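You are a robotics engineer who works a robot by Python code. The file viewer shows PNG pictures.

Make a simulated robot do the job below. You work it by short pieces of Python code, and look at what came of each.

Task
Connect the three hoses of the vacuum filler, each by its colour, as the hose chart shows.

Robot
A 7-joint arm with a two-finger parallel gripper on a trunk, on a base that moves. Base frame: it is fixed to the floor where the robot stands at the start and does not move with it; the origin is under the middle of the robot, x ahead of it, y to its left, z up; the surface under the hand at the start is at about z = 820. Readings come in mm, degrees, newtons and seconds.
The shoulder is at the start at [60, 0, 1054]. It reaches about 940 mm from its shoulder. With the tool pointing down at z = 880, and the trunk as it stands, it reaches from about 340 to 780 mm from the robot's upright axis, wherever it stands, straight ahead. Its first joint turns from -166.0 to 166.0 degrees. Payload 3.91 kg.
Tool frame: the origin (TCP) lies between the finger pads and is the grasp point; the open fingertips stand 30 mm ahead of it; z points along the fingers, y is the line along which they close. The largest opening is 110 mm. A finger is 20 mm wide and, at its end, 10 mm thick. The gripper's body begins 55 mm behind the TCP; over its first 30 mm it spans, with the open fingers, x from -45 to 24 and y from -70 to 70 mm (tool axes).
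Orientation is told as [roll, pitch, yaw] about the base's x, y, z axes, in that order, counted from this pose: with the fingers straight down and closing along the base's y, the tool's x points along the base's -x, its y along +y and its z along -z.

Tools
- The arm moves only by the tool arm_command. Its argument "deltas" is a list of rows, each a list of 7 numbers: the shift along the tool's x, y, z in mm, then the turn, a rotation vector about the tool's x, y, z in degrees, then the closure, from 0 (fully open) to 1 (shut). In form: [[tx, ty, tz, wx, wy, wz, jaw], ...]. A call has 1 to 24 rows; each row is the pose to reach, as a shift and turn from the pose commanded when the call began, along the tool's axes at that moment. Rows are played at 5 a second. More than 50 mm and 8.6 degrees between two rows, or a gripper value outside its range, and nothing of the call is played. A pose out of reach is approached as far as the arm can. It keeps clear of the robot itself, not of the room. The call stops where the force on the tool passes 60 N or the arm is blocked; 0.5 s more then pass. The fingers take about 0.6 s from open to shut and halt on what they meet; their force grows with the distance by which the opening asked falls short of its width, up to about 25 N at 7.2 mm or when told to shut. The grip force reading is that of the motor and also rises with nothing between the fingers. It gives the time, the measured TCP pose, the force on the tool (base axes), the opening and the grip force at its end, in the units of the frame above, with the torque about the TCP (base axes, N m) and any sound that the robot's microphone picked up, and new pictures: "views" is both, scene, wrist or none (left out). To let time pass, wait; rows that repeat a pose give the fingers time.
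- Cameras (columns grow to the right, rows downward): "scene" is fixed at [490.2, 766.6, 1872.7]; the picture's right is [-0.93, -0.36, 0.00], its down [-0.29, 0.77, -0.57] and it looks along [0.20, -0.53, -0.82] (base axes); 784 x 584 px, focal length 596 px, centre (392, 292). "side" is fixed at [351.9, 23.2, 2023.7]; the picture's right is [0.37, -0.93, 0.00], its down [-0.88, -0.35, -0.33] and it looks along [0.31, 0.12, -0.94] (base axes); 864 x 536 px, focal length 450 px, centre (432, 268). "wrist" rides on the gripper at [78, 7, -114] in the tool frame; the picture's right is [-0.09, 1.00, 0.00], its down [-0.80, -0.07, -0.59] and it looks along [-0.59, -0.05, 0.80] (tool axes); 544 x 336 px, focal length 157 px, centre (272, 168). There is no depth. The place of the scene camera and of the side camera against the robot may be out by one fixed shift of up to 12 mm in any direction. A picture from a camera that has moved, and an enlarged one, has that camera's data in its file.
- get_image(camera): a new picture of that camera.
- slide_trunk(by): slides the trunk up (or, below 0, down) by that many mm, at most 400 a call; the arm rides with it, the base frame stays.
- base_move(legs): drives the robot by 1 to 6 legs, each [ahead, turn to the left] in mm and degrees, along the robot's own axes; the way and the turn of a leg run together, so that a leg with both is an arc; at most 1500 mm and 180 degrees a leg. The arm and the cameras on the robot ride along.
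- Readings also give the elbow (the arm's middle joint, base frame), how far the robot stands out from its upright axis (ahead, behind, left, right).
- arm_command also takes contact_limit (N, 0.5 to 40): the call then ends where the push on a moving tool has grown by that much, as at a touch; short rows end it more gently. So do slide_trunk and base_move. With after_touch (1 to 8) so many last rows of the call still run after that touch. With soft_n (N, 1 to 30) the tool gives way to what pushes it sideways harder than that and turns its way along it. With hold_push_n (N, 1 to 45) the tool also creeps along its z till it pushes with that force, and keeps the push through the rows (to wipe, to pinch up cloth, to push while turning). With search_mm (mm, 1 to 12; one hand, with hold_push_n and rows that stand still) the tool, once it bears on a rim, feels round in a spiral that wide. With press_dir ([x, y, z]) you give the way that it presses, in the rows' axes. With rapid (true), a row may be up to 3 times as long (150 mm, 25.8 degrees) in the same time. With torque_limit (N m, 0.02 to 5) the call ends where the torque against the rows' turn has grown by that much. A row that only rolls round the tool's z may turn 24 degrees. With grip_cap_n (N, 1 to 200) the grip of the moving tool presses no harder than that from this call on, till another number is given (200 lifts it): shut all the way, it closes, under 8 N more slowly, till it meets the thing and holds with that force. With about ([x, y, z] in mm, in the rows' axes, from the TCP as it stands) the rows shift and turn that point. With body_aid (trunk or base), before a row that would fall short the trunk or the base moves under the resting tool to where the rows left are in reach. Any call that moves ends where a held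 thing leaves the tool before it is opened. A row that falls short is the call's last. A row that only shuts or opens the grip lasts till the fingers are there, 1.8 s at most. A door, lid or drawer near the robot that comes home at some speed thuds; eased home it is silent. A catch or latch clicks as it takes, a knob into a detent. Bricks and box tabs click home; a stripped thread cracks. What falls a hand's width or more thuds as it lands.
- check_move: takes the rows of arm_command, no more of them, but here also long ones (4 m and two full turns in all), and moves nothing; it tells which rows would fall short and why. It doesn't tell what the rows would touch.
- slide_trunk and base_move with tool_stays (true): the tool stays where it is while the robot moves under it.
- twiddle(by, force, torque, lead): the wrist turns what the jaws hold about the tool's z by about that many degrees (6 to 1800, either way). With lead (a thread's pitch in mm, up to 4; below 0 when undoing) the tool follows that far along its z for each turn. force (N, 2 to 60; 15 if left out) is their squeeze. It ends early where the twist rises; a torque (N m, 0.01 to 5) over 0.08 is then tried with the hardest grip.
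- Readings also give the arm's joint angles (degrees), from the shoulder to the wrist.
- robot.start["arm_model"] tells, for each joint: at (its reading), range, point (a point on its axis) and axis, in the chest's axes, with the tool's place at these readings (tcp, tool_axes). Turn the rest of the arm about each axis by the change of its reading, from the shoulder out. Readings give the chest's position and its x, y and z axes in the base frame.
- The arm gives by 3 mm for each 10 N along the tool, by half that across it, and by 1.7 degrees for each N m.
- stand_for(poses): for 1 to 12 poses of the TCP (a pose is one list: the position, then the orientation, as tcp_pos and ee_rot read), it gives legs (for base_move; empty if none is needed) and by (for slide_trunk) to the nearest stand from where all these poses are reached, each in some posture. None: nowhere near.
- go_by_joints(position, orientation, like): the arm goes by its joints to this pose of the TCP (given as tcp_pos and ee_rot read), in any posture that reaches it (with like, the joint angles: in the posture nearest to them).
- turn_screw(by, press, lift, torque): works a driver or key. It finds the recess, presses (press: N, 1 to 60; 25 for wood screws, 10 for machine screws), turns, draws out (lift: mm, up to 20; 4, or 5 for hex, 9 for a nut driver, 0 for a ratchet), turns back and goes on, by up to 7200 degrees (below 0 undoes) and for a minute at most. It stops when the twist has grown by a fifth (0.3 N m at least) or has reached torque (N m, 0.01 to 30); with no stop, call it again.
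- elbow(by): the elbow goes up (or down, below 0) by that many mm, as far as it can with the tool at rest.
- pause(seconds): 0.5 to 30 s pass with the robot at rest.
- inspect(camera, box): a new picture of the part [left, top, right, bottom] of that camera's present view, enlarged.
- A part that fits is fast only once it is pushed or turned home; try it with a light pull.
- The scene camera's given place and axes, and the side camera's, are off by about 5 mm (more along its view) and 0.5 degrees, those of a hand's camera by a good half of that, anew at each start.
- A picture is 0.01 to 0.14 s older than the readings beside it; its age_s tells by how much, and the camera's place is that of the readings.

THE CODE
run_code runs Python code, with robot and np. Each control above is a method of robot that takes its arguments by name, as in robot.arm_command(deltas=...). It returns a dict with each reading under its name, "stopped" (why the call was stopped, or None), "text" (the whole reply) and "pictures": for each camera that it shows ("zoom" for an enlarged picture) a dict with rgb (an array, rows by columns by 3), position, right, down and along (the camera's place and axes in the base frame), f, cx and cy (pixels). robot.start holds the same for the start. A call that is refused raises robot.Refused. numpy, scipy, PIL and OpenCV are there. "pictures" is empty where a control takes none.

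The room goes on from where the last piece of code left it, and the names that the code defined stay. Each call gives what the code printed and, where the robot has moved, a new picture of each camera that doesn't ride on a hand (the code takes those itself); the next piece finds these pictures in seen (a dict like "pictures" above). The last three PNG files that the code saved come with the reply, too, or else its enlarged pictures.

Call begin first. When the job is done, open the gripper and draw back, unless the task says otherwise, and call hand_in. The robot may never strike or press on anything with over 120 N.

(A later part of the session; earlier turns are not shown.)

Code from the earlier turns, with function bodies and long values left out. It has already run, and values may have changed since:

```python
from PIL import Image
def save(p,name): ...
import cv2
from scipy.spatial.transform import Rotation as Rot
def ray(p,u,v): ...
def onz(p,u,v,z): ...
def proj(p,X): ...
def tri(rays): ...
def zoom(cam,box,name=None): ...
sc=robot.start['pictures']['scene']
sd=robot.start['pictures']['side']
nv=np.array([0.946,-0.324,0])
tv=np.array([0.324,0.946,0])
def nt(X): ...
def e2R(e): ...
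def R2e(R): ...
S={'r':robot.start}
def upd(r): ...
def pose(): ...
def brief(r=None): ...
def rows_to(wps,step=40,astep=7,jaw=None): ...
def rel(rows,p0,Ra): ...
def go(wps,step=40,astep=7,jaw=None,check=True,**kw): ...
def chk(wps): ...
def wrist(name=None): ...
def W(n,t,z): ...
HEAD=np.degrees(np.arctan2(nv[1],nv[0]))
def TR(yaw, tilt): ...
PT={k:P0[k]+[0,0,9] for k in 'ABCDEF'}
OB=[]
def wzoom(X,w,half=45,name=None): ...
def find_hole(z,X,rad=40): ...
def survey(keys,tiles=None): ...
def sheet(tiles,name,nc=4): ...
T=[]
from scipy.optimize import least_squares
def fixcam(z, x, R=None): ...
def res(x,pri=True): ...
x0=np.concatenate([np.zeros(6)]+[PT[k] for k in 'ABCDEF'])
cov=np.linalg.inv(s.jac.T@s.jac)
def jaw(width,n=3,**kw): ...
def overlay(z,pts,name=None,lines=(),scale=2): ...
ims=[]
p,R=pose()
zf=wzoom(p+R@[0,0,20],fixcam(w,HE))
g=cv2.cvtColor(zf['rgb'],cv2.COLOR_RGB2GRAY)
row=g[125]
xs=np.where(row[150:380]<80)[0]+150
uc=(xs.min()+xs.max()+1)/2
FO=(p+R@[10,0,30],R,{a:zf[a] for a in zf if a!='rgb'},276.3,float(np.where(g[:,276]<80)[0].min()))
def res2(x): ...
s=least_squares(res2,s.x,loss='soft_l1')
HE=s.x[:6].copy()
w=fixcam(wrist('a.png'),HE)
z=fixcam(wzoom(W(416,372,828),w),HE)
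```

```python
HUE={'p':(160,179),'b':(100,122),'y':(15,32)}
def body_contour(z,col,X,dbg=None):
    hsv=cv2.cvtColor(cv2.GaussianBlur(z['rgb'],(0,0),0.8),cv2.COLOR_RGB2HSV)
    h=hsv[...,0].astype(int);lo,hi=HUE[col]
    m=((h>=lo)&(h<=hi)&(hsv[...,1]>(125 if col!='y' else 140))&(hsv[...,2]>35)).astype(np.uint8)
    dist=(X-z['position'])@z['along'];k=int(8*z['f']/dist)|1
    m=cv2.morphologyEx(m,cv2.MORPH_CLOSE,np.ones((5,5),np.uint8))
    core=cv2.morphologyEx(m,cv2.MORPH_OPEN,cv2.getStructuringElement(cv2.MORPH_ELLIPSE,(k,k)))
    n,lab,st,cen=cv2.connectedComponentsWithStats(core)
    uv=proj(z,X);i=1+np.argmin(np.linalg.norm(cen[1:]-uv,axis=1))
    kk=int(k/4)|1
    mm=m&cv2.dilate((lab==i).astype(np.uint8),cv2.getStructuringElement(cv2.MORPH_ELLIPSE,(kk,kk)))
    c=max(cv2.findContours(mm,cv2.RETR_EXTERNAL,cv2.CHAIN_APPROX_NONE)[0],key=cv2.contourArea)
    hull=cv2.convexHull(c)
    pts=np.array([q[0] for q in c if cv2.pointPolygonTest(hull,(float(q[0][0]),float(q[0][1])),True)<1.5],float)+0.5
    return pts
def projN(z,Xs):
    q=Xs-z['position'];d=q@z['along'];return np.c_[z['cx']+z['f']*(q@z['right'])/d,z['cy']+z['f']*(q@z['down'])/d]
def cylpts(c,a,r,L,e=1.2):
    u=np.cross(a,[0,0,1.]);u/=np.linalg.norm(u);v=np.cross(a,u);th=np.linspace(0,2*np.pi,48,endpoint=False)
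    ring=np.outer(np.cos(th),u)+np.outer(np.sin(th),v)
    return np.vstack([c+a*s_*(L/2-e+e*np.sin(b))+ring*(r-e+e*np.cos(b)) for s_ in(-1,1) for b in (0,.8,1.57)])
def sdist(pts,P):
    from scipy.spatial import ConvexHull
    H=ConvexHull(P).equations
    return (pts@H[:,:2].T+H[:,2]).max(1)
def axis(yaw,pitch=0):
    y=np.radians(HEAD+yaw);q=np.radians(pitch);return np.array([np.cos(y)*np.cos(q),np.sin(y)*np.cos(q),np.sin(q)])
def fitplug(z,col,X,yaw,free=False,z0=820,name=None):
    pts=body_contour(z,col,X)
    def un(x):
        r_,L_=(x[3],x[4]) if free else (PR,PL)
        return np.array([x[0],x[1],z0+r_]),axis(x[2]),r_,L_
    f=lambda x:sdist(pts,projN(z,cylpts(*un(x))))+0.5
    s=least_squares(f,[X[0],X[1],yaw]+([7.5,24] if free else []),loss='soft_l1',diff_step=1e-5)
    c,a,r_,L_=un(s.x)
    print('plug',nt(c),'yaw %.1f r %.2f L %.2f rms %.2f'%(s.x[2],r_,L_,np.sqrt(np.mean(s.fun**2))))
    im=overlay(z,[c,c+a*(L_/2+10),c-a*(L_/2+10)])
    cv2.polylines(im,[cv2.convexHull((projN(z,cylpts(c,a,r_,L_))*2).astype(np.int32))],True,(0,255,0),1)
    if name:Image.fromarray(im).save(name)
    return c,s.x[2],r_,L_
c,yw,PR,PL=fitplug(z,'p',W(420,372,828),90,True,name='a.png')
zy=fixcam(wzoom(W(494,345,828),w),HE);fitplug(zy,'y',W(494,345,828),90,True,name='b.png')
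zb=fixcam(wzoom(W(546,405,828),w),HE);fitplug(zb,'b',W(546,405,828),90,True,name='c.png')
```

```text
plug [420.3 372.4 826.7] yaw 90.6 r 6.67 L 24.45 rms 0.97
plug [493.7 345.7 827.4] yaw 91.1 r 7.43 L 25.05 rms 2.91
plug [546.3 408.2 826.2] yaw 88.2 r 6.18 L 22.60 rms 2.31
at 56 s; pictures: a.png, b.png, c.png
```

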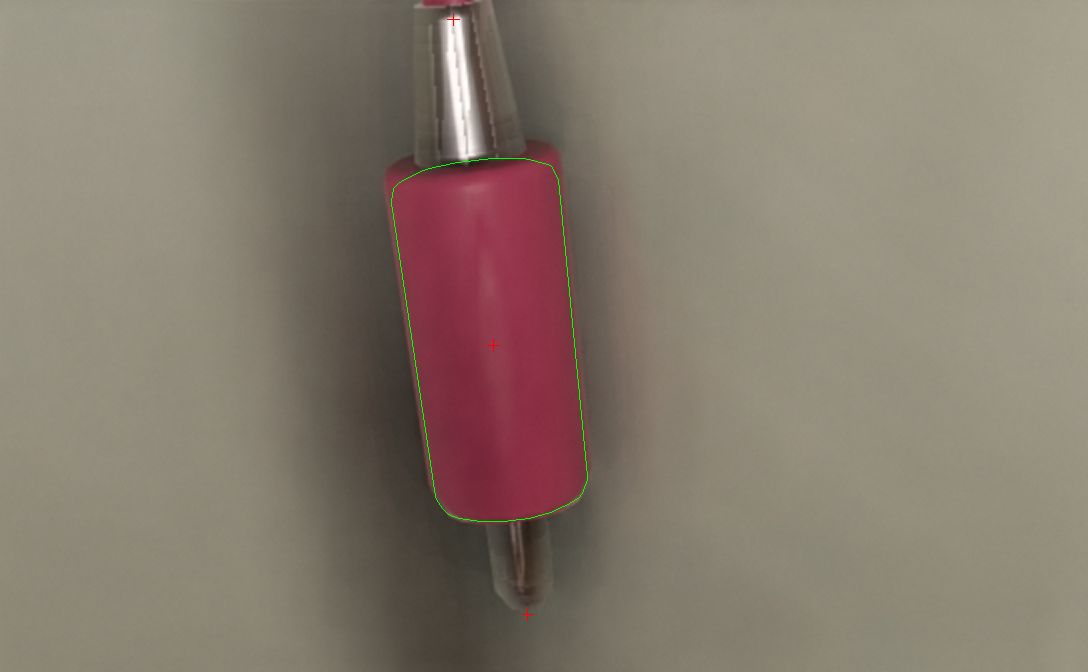

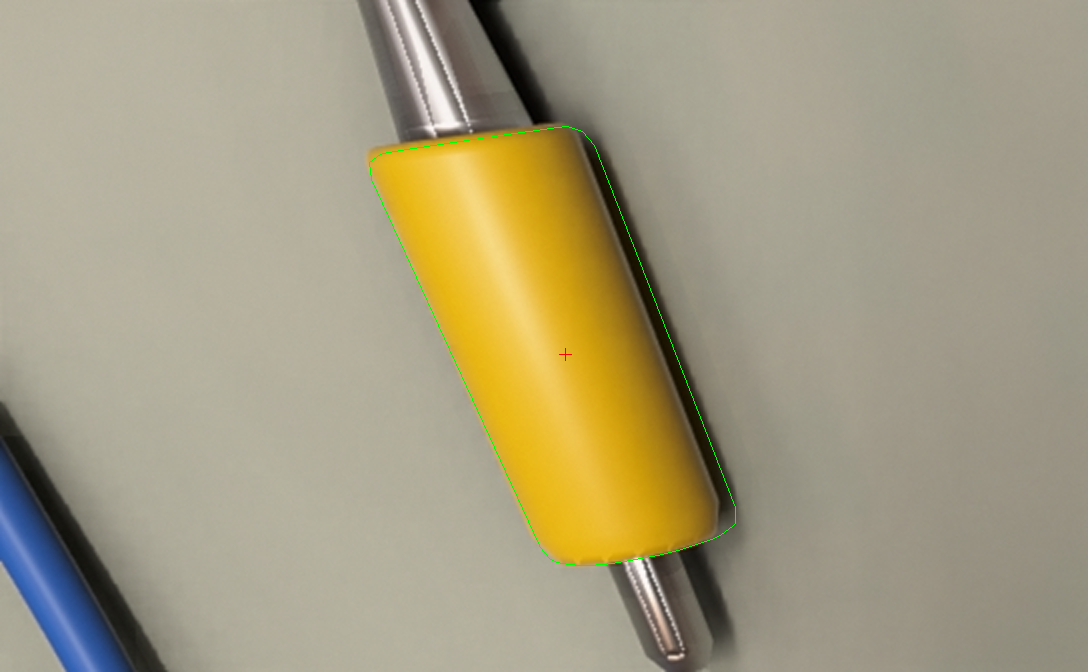

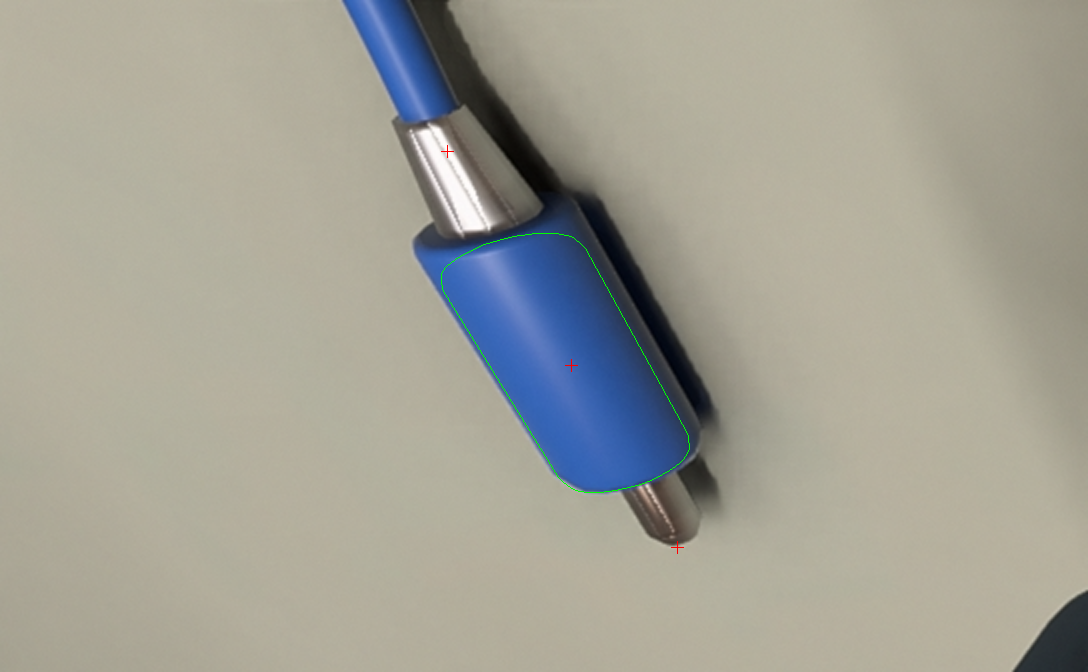

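```python
PR,PL=7.0,25.0
c,yw,_,_=fitplug(z,'p',W(420,372,828),90)
UP=np.array([0,0,1.])
def settle(p,R,n=2,tol=0.8,**kw):
    for i in range(n):
        p0,Ra=pose()
        if np.linalg.norm(p0-p)<tol and np.degrees(Rot.from_matrix(Ra.T@R).magnitude())<0.5:break
        go([(p,R)],**kw)
def gpose(c,yw,h=0): 
    p=c-axis(yw)*14.5;p[2]=c[2]-PR+32+h;return p,TR(yw,30)
def closeup(col,c,yw,name='a.png',z0=820):
    w=fixcam(wrist(),HE);z=fixcam(wzoom(c,w),HE)
    return fitplug(z,col,c,yw,name=name,z0=z0)[:2]
go([gpose(c,yw,25)],jaw=1-36/110);brief()
c2,yw2=closeup('p',c,yw)
c[:2]+= (c2-c)[:2]-axis(yw)[:2]*((c2-c)@axis(yw))*0.7
go([gpose(c,yw,5)],step=10);settle(*gpose(c,yw,5));brief()
r=go([gpose(c,yw,-4)],step=1.5,contact_limit=2);brief()
closeup('p',c,yw,'b.png')
```

```text
plug [420.3 372.3 827. ] yaw 90.4 r 7.00 L 25.00 rms 2.53
t 57.5 pos [514.5 201.3 876.5] nt [421.5 357.1 876.5] rot [ -0.1 -29.8  71.3] F [ 1.1 -0.8 -0.4] w 36.0 g 0.1 q [  27.9   21.4   -5.6  107.2   27.6   71.7 -138.4] stop None
plug [419.3 370.8 827. ] yaw 91.4 r 7.00 L 25.00 rms 7.16
t 59.3 pos [511.4 203.5 858.1] nt [417.9 358.2 858.1] rot [ -0.6 -30.   72.1] F [ 0.   0.3 -0.3] w 36.0 g 0.1 q [  28.6   22.8   -5.3  108.8   28.2   69.4 -140.8] stop None
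STOP time: 61.2
tcp_pos: [510.5, 202.4, 850.1]
ee_rot: [-0.1, -30.4, 71.1]
wrist_force: [-0.3, -0.9, 1.1]
wrist_torque: [0.0, 0.01, -0.05]
width: 36.0
grasp_force: 0.0
joint angles: [28.9, 23.8, -5.2, 108.7, 28.6, 69.0, -140.9]
elbow: [316.7, 338.7, 1238.8]
joints allow a turn about the tool's z of: [350.0, -40.0]
trunk travel left (down, up): [-349.0, 261.0]
robot x, y, heading: [139.9, 504.7, -20.4]
stands out: [510.0, 257.0, 258.0, 324.0]
chest position: [138.9, 501.4, 902.6]
chest axes: [[0.9388, -0.3444, 0.0], [0.3444, 0.9388, 0.0], [0.0, 0.0, 1.0]]
stopped in row 7: the force on the tool changed by as much as was asked; the commanded pose now lies on the row's line, as far along as the tool got
t 61.2 pos [510.5 202.4 850.1] nt [417.4 356.9 850.1] rot [ -0.1 -30.4  71.1] F [-0.3 -0.9  1.1] w 36.0 g 0.0 q [  28.9   23.8   -5.2  108.7   28.6   69.  -140.9] stop stopped in row 7: the force on the tool changed by as much as was asked; the commanded pose now lies on the row's line, as far along as the tool got
plug [420.4 368.  827. ] yaw 89.9 r 7.00 L 25.00 rms 10.33
at 61 s; pictures: scene, side, a.png, b.png
```

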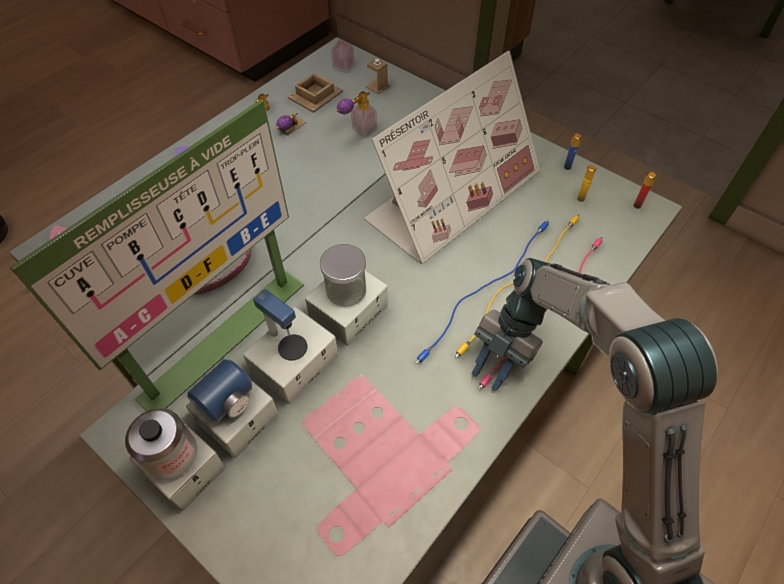

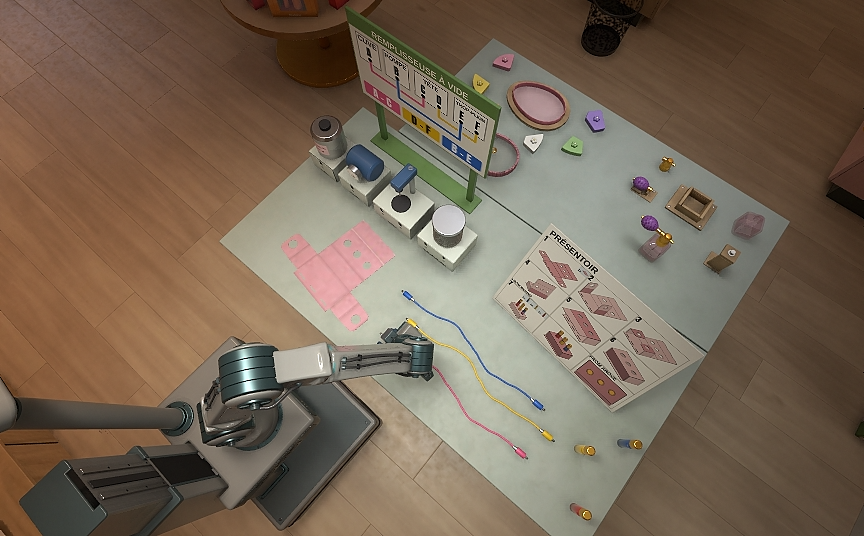

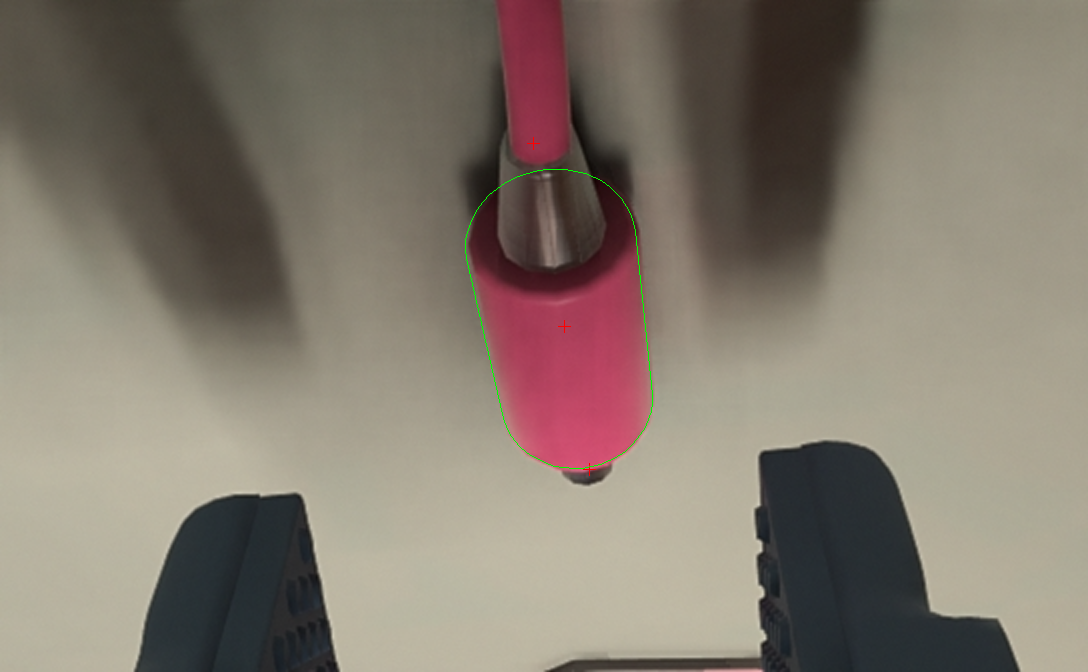

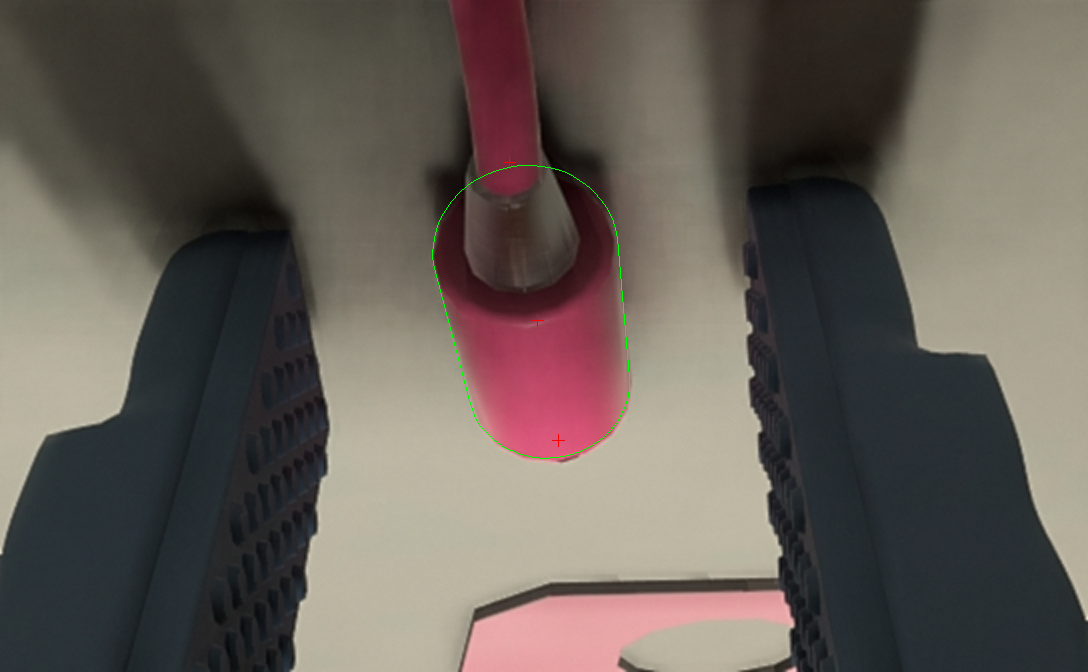

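```python
def camtool(z,p,R): return R.T@(z['position']-p),R.T@z['along']*100,R.T@z['right']*100
print(camtool(wrist(),*pose()))
for o in OB[::6]: print(camtool(o[3],o[1],o[2]))
print(camtool(FO[2],FO[0]-FO[1]@[10,0,30],FO[1]))
g_=robot.get_image(camera='wrist');print({k:v for k,v in g_.items() if k!='pictures'})
upd(robot.pause(seconds=0.5));brief()
p,R=pose();wd=S['r']['width'];print(camtool(wrist(),p,R))
w=fixcam(wrist(),HE);z=fixcam(wzoom(p+R@[0,0,20],w),HE)
overlay(z,[p+R@[sx*10,sy*wd/2,zz_] for sx in(-1,1) for sy in(-1,1) for zz_ in (30,0)],'a.png')
save(zf,'b.png')
zoom('scene',[*(proj(sc,c)-[65,50]),*(proj(sc,c)+[65,47])],'c.png')
```

```text
(array([  78.6,    4.6, -112.6]), array([-59.2,  -5.1,  80.4]), array([-8.7, 99.6, -0.1]))
(array([  78.5,    5.7, -113.5]), array([-59.4,  -5.1,  80.3]), array([-8.5, 99.6,  0. ]))
(array([  78.1,    8.1, -112.6]), array([-59.4,  -5.2,  80.3]), array([-8.8, 99.6, -0.1]))
(array([  79.7,    7.8, -113.1]), array([-59.3,  -5.3,  80.4]), array([-8.9, 99.6,  0. ]))
(array([  78.1,    8.1, -111.7]), array([-59. ,  -5.3,  80.6]), array([-8.9, 99.6,  0.1]))
(array([  77.3,    6.4, -112.4]), array([-59.1,  -5.1,  80.5]), array([-8.6, 99.6,  0. ]))
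(array([  79. ,    7.4, -111.1]), array([-59.2,  -5.4,  80.4]), array([-8.8, 99.6,  0.2]))
(array([  78.5,    5. , -112.5]), array([-59.2,  -5.3,  80.4]), array([-8.7, 99.6,  0.1]))
{'stopped': None, 'text': 'taken', 'taken': ''}
t 61.8 pos [510.5 202.4 850.1] nt [417.4 356.9 850.1] rot [ -0.1 -30.4  71.2] F [-0.2 -0.4  0.2] w 36.0 g 0.1 q [  28.9   23.8   -5.2  108.8   28.6   68.9 -140.9] stop None
(array([  78.6,    4.9, -112.5]), array([-59.1,  -5.2,  80.5]), array([-8.8, 99.6, -0. ]))
at 62 s; pictures: scene, side, a.png, b.png, c.png
```

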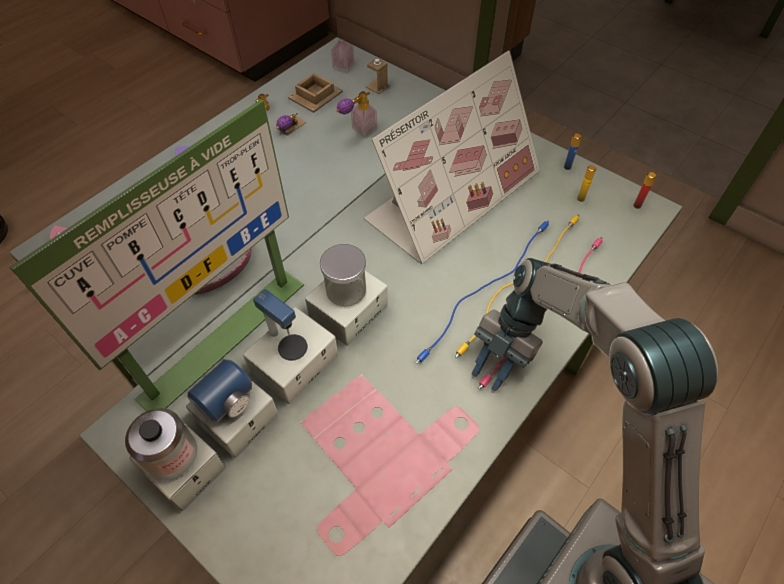

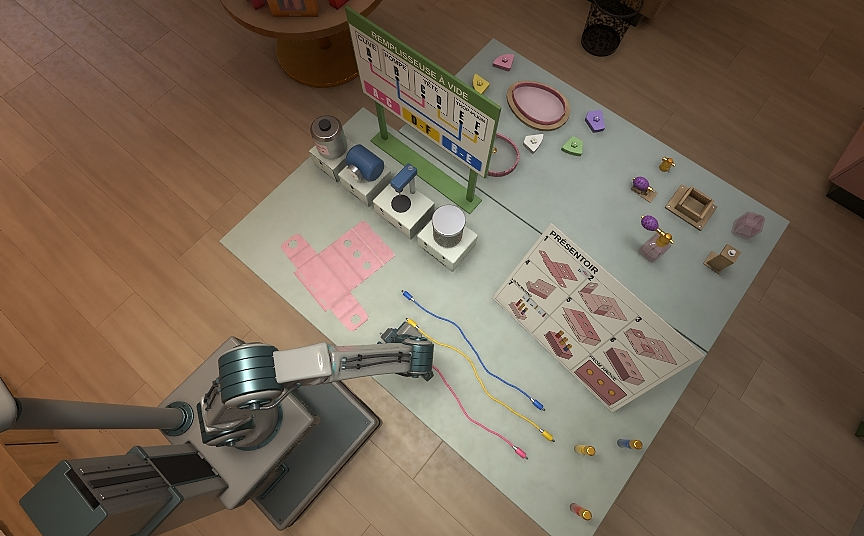

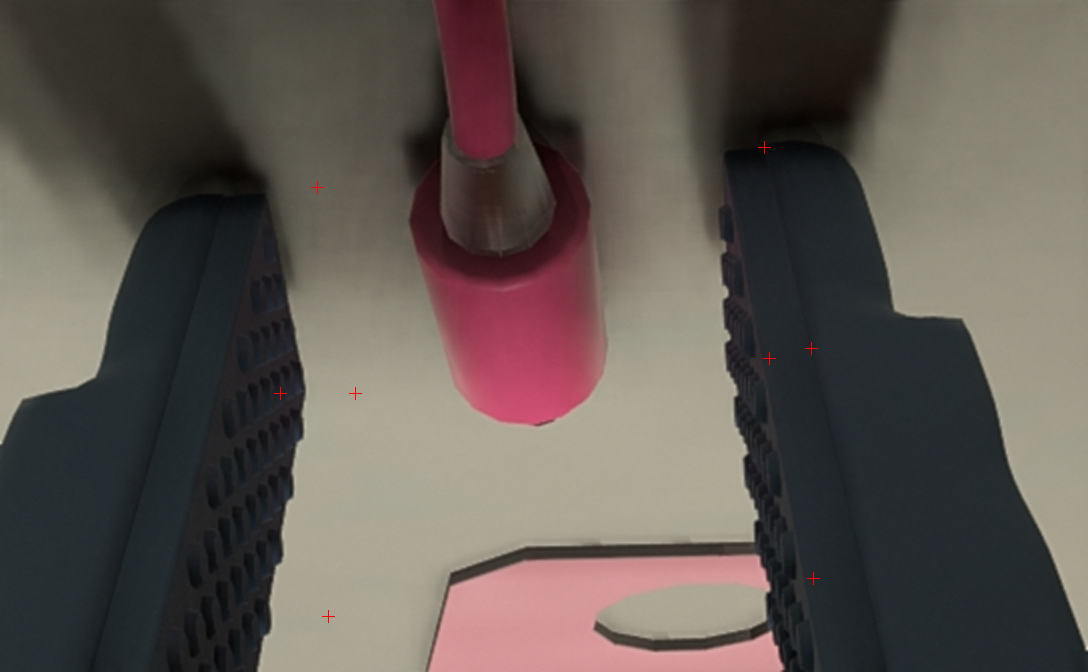

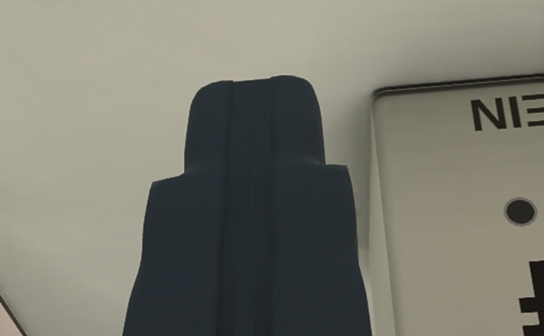

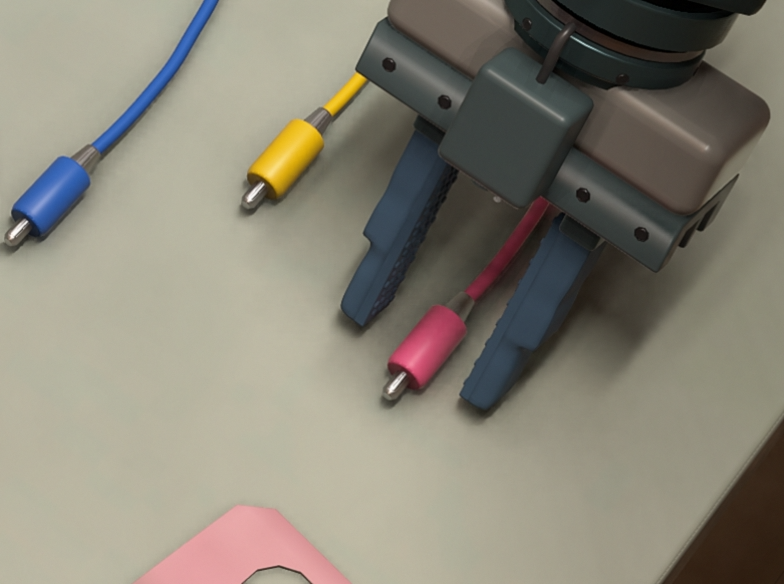

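```python
def Rc(z): 
    M=np.c_[z['right'],z['down'],z['along']];U,_,Vt=np.linalg.svd(M);return U@Vt
pct=np.mean([o[2].T@(o[3]['position']-o[1]) for o in OB],0)
Rct=Rot.from_matrix([o[2].T@Rc(o[3]) for o in OB]).mean().as_matrix()
print(pct,np.round(Rct,3).tolist())
def tool_of(z):
    R=Rc(z)@Rct.T;return z['position']-R@pct,R
pf,Rf=tool_of(zf)
FO=(pf+Rf@[10,0,30],Rf,{a:zf[a] for a in zf if a!='rgb'},253.3,79.0)
s=least_squares(res2,s.x,loss='soft_l1');HE=s.x[:6].copy();print(np.round(HE,2).tolist(),res2(s.x)[-2:],s.cost)
for i,k in enumerate('ABCDEF'):PT[k]=s.x[6+3*i:9+3*i].copy();print(k,nt(PT[k]))
def cpose(): return tool_of(wrist())
def nudge(d,jw=None,n=1,**kw):
    R=pose()[1];j=S['jaw']
    return upd(robot.arm_command(deltas=[list(map(float,R.T@np.array(d)*(i+1)/n))+[0,0,0,j] for i in range(n)],**kw))
print(nt(pose()[0]),nt(cpose()[0]),R2e(cpose()[1]))
for d in ([0,0,1],[0,0,2],[0,0,2],[0,0,-2],[0,0,-2]):
    nudge(d);print(nt(pose()[0]),nt(cpose()[0]),R2e(cpose()[1]),S['r']['wrist_force'])
p,R=cpose();w=fixcam(wrist(),HE);z=fixcam(wzoom(p+R@[0,0,20],w),HE)
overlay(z,[p+R@[sx*10,sy*wd/2,zz_] for sx in(-1,1) for sy in(-1,1) for zz_ in (30,0)],'a.png')
closeup('p',c,yw,'b.png')
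```

```text
[  78.3    7.  -112.4] [[-0.087, -0.801, -0.593], [0.996, -0.07, -0.052], [-0.0, -0.595, 0.804]]
[0.63, 1.91, 5.27, -0.53, -0.8, 0.28] [0.  0.1] 43.089590300588334
A [672.1 854.4 860.8]
B [674.5 730.  859.8]
C [675.7 613.7 859.9]
D [676.1 545.8 859.9]
E [678.3 451.9 859.8]
F [678.  388.1 860.3]
[417.4 356.9 850.1] [419.5 356.5 849.8] [ -0.1 -30.3  71.2]
[418.8 356.1 853.2] [418.4 355.3 853. ] [ -0.1 -30.4  71.2] [-0.1, -0.6, -0.5]
[418.7 356.1 852.7] [419.8 356.4 854.5] [ -0.2 -30.4  71.2] [-0.1, 0.3, -0.7]
[419.1 356.5 855.1] [419.3 355.4 854.5] [ -0.1 -30.3  71.2] [-0.2, -0.1, 0.3]
[419.5 356.5 854. ] [419.7 357.  854.5] [ -0.2 -30.4  71.3] [0.4, -1.1, -0.9]
[419.3 355.  851.5] [419.5 355.5 850.8] [ -0.1 -30.3  71.3] [-0.2, -0.4, 0.2]
plug [417.9 368.  827. ] yaw 90.4 r 7.00 L 25.00 rms 10.46
at 64 s; pictures: scene, side, a.png, b.png
```

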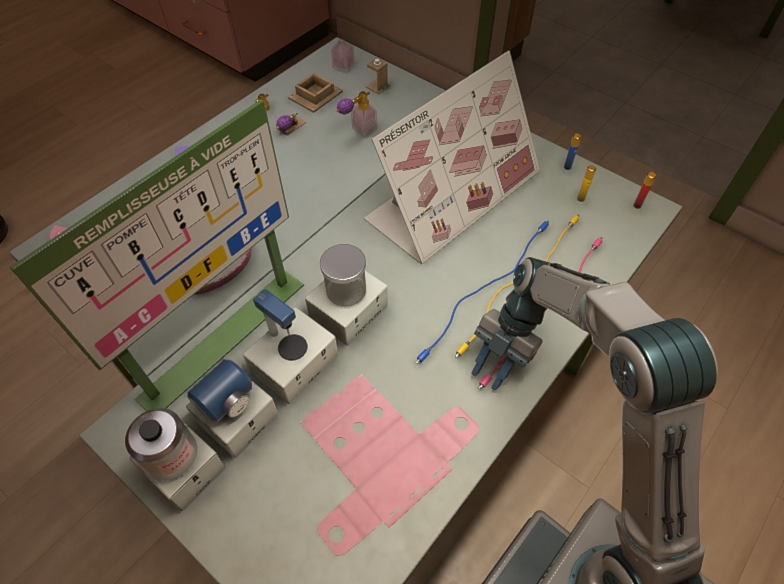

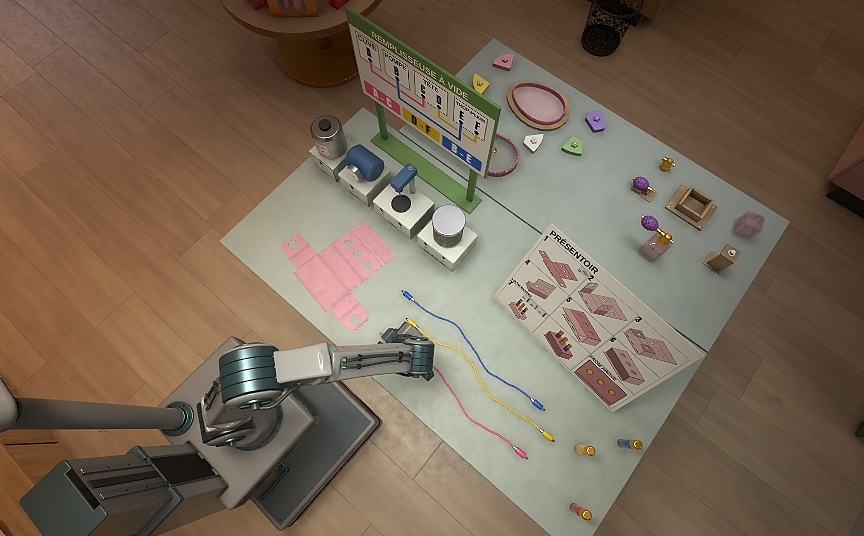

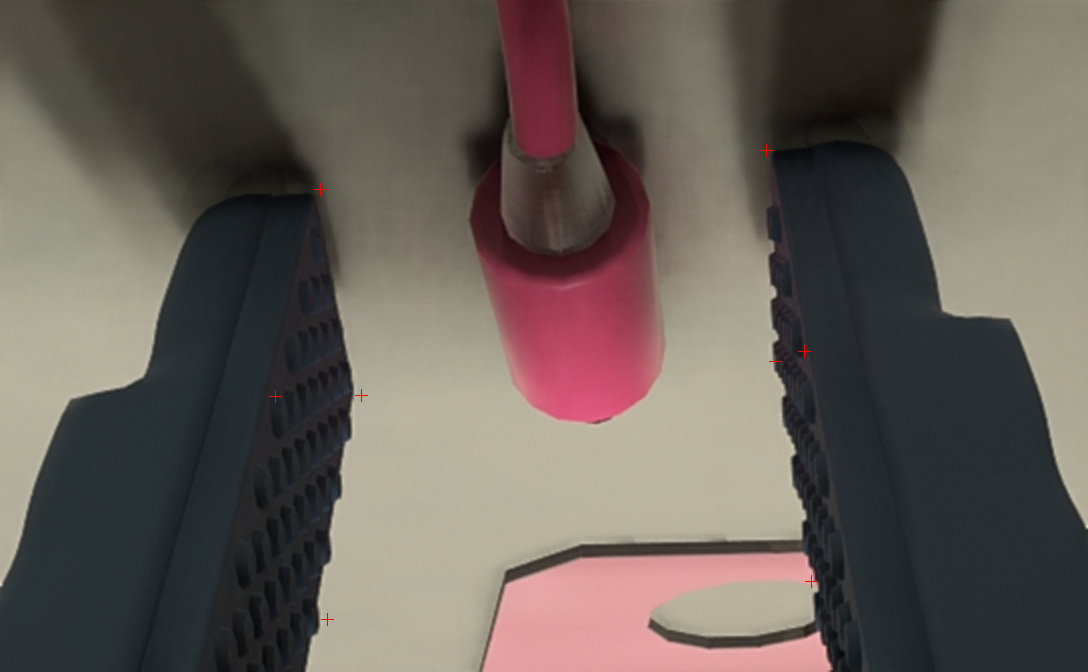

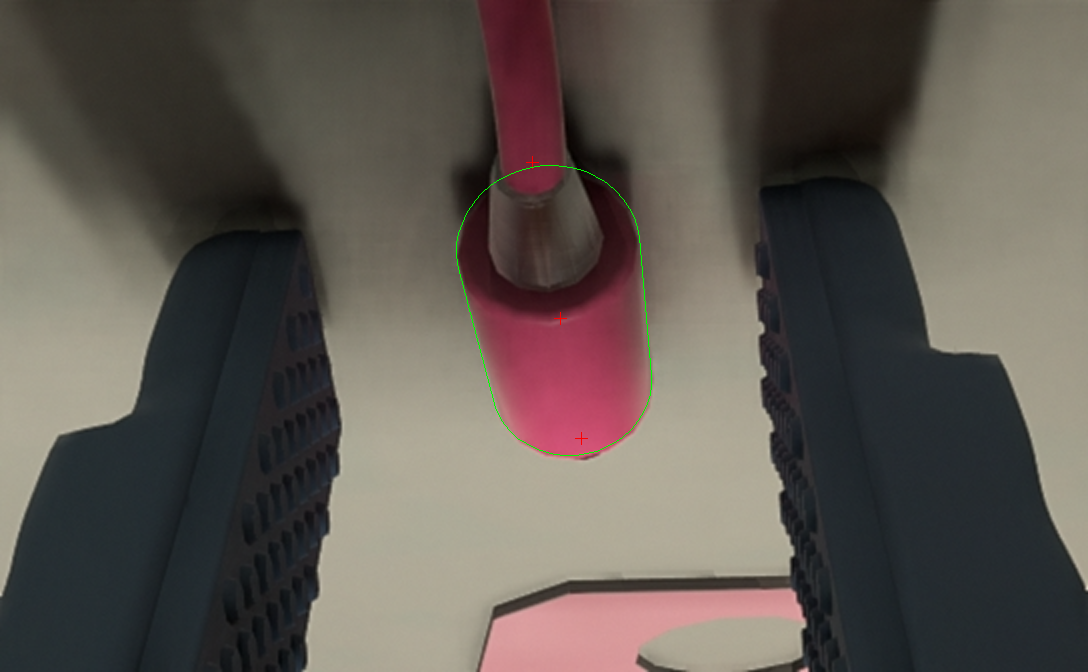

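```python
nudge(-nv*1.0)
jaw(16,2);jaw(0,4);brief()
BOX=[225,110,315,166]
zg0=zoom('wrist',BOX);overlay(zg0,[],'a.png')
nudge([0,0,35],n=3);brief()
zg1=zoom('wrist',BOX);overlay(zg1,[],'b.png')
p,R=pose();uv=proj(sc,p+R@[0,0,30])
zoom('scene',[*(uv-[65,50]),*(uv+[65,47])],'c.png')
```

```text
t 66.8 pos [510.8 202.  850.6] nt [417.8 356.6 850.6] rot [  0.3 -30.1  71. ] F [-0.3  0.  -0.8] w 13.0 g 24.9 q [  28.7   23.6   -5.2  108.8   28.1   69.  -140.4] stop None
t 67.9 pos [511.5 202.1 886.7] nt [418.4 356.9 886.7] rot [  0.3 -30.   71. ] F [0.6 0.1 0.3] w 13.0 g 24.9 q [  28.7   20.8   -5.3  106.6   27.1   73.4 -137.8] stop None
at 68 s; pictures: scene, side, a.png, b.png, c.png
```

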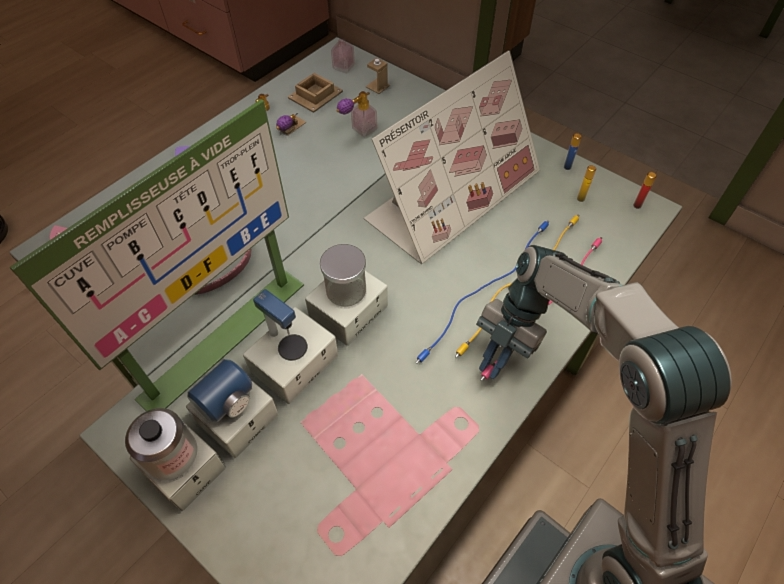

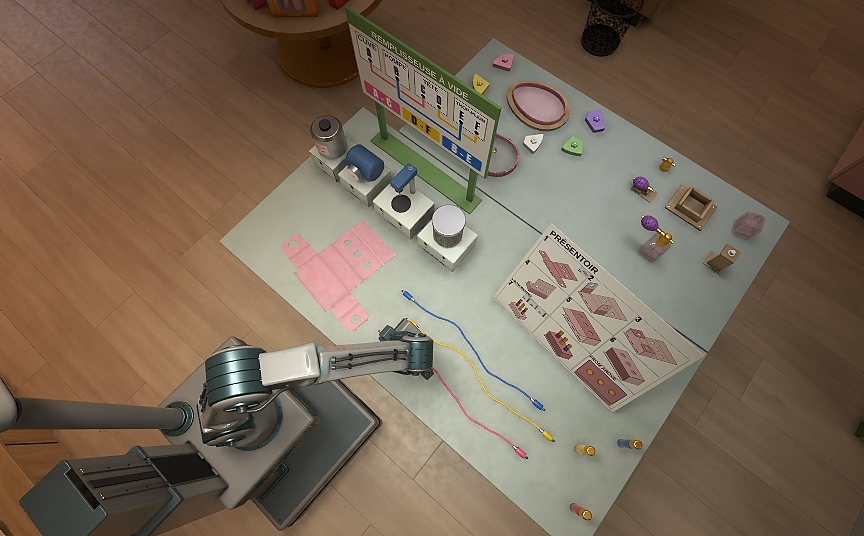

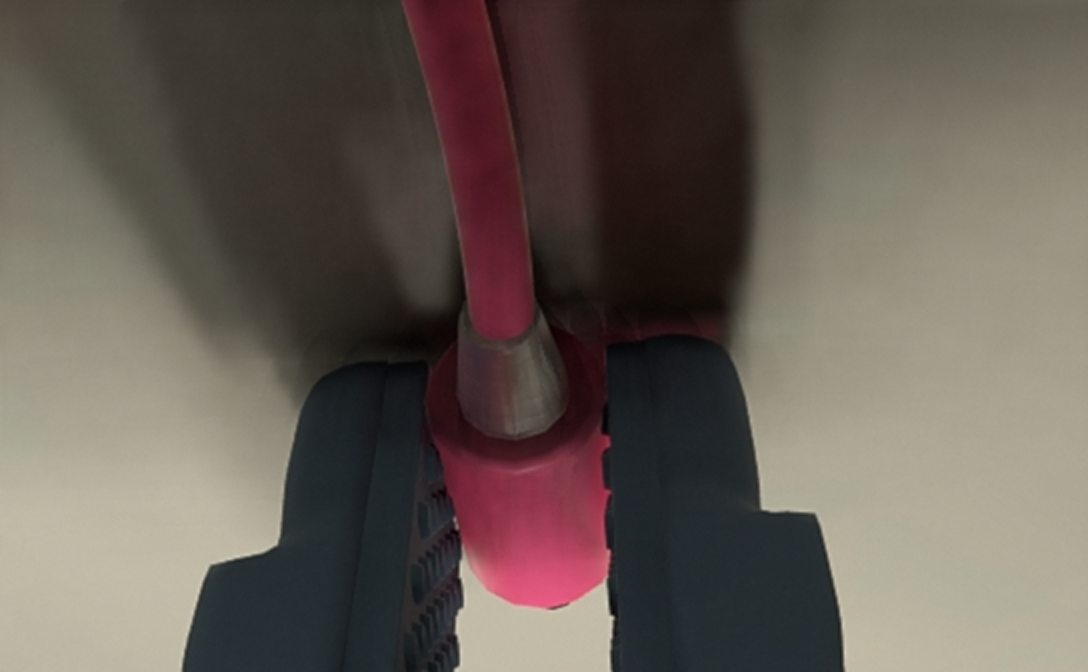

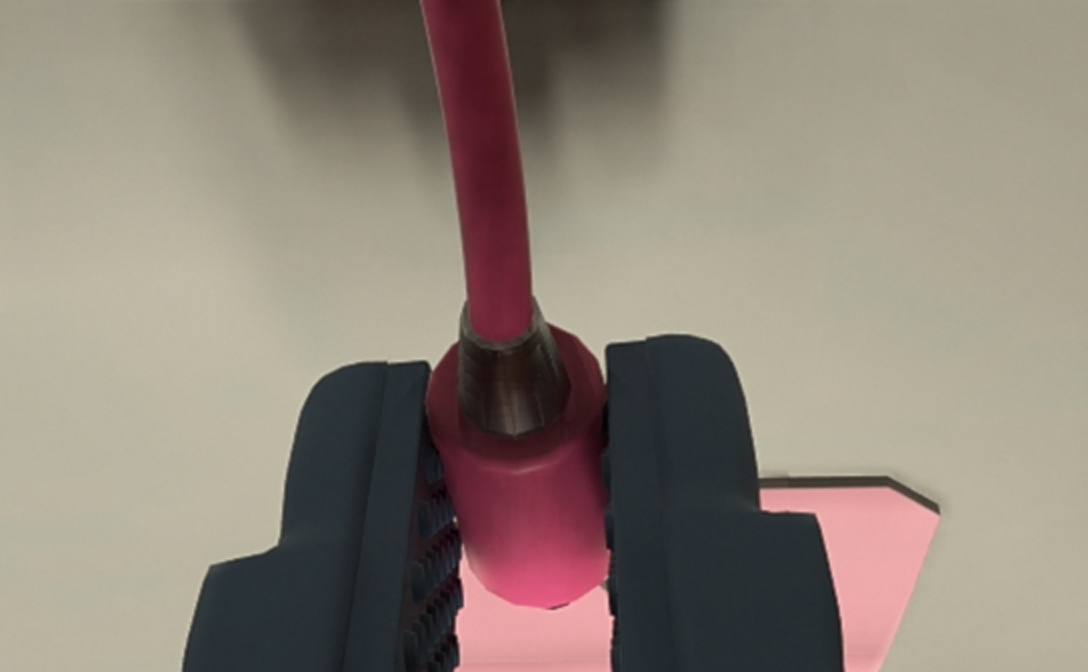

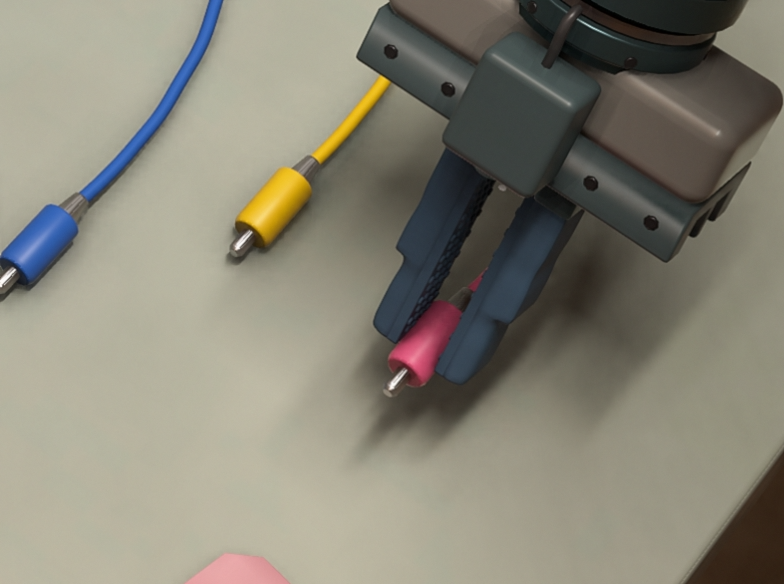

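```python
for uv in [(303,425),(362,375),(425,433),(457,406),(480,428),(450,460),(390,526),(340,556),(317,527),(354,490)]: print(nt(onz(sc,*uv,820))+[8,-10,0],end=' ')
print()
card0=seen['scene']['rgb'].copy()
YF=0.8
r=go([(W(425,520,895),TR(88,30)),(W(470,700,895),TR(65,30))],step=20,astep=4);brief()
zoom('scene',[280,300,600,560],'a.png')
r=go([(W(540,820,895),TR(30,30)),(W(610,853,886),TR(YF,30))],step=15,astep=4);brief()
zoom('wrist',BOX,'b.png')
```

```text
[620.3 656.  820. ] [604.3 508.8 820. ] [436.9 523.1 820. ] [423.2 442.3 820. ] [364.6 450.3 820. ] [371.3 534.2 820. ] [381.3 689.9 820. ] [414.1 778.5 820. ] [474.7 769.9 820. ] [468.  684.1 820. ] 
t 72.3 pos [669.3 510.7 897.4] nt [467.7 700.  897.4] rot [ -0.1 -30.1  46.3] F [-0.7  0.1  0.6] w 13.0 g 25.0 q [ -3.5  11.5  11.3 118.6  37.3  36.6 -79.9] stop None
t 76.5 pos [854.5 608.1 884.1] nt [611.3 852.1 884.1] rot [ -0.1 -30.2 -18.1] F [-0.3 -0.5  0.5] w 13.0 g 24.7 q [-55.7  39.6 -31.4  81.1   5.6  37.5  29.4] stop None
at 76 s; pictures: scene, side, a.png, b.png
```

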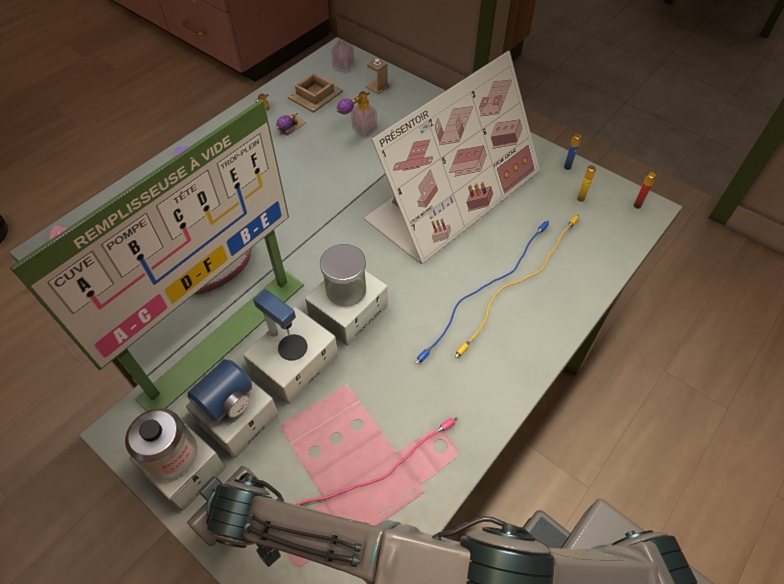

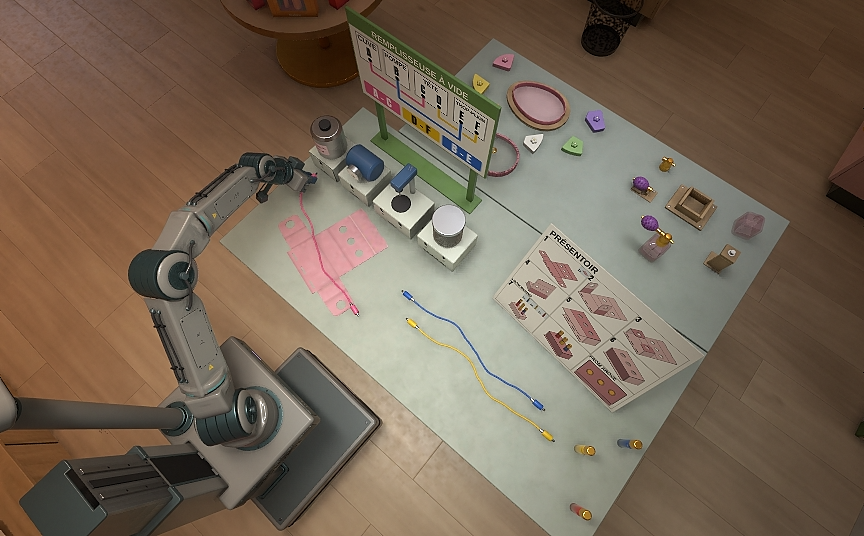

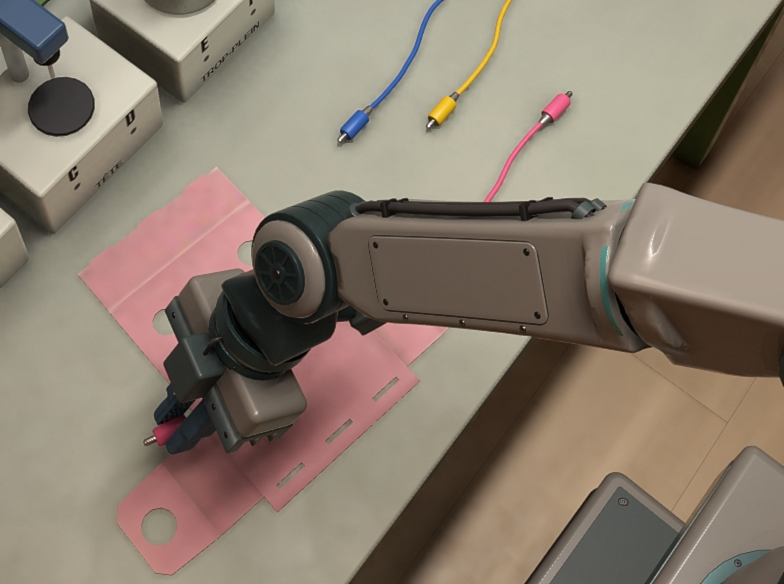

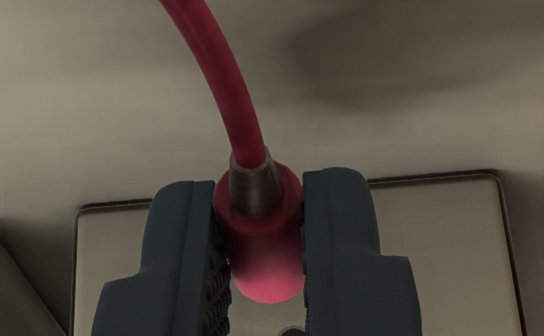

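```python
zoom('scene',[390,390,500,480],'a.png')
zc=zoom('side',[255,190,415,335],'b.png')
def cardmask(img,cam):
    # top view on z=821 in n,t (1 px = 1 mm)
    n,t=np.meshgrid(np.arange(700,280,-1.),np.arange(950,380,-1.),indexing='ij')
    X=n[...,None]*nv+t[...,None]*tv+[0,0,812]
    uv=projN(cam,X.reshape(-1,3)).reshape(*n.shape,2).astype(np.float32)-0.5
    return cv2.remap(img,uv[...,0],uv[...,1],cv2.INTER_LINEAR)
top0=cardmask(sd['rgb'],sd)
top1=cardmask(zc['rgb'],zc)
Image.fromarray(np.hstack([top0,top1])).save('c.png')
```

```text
at 76 s; pictures: a.png, b.png, c.png
```

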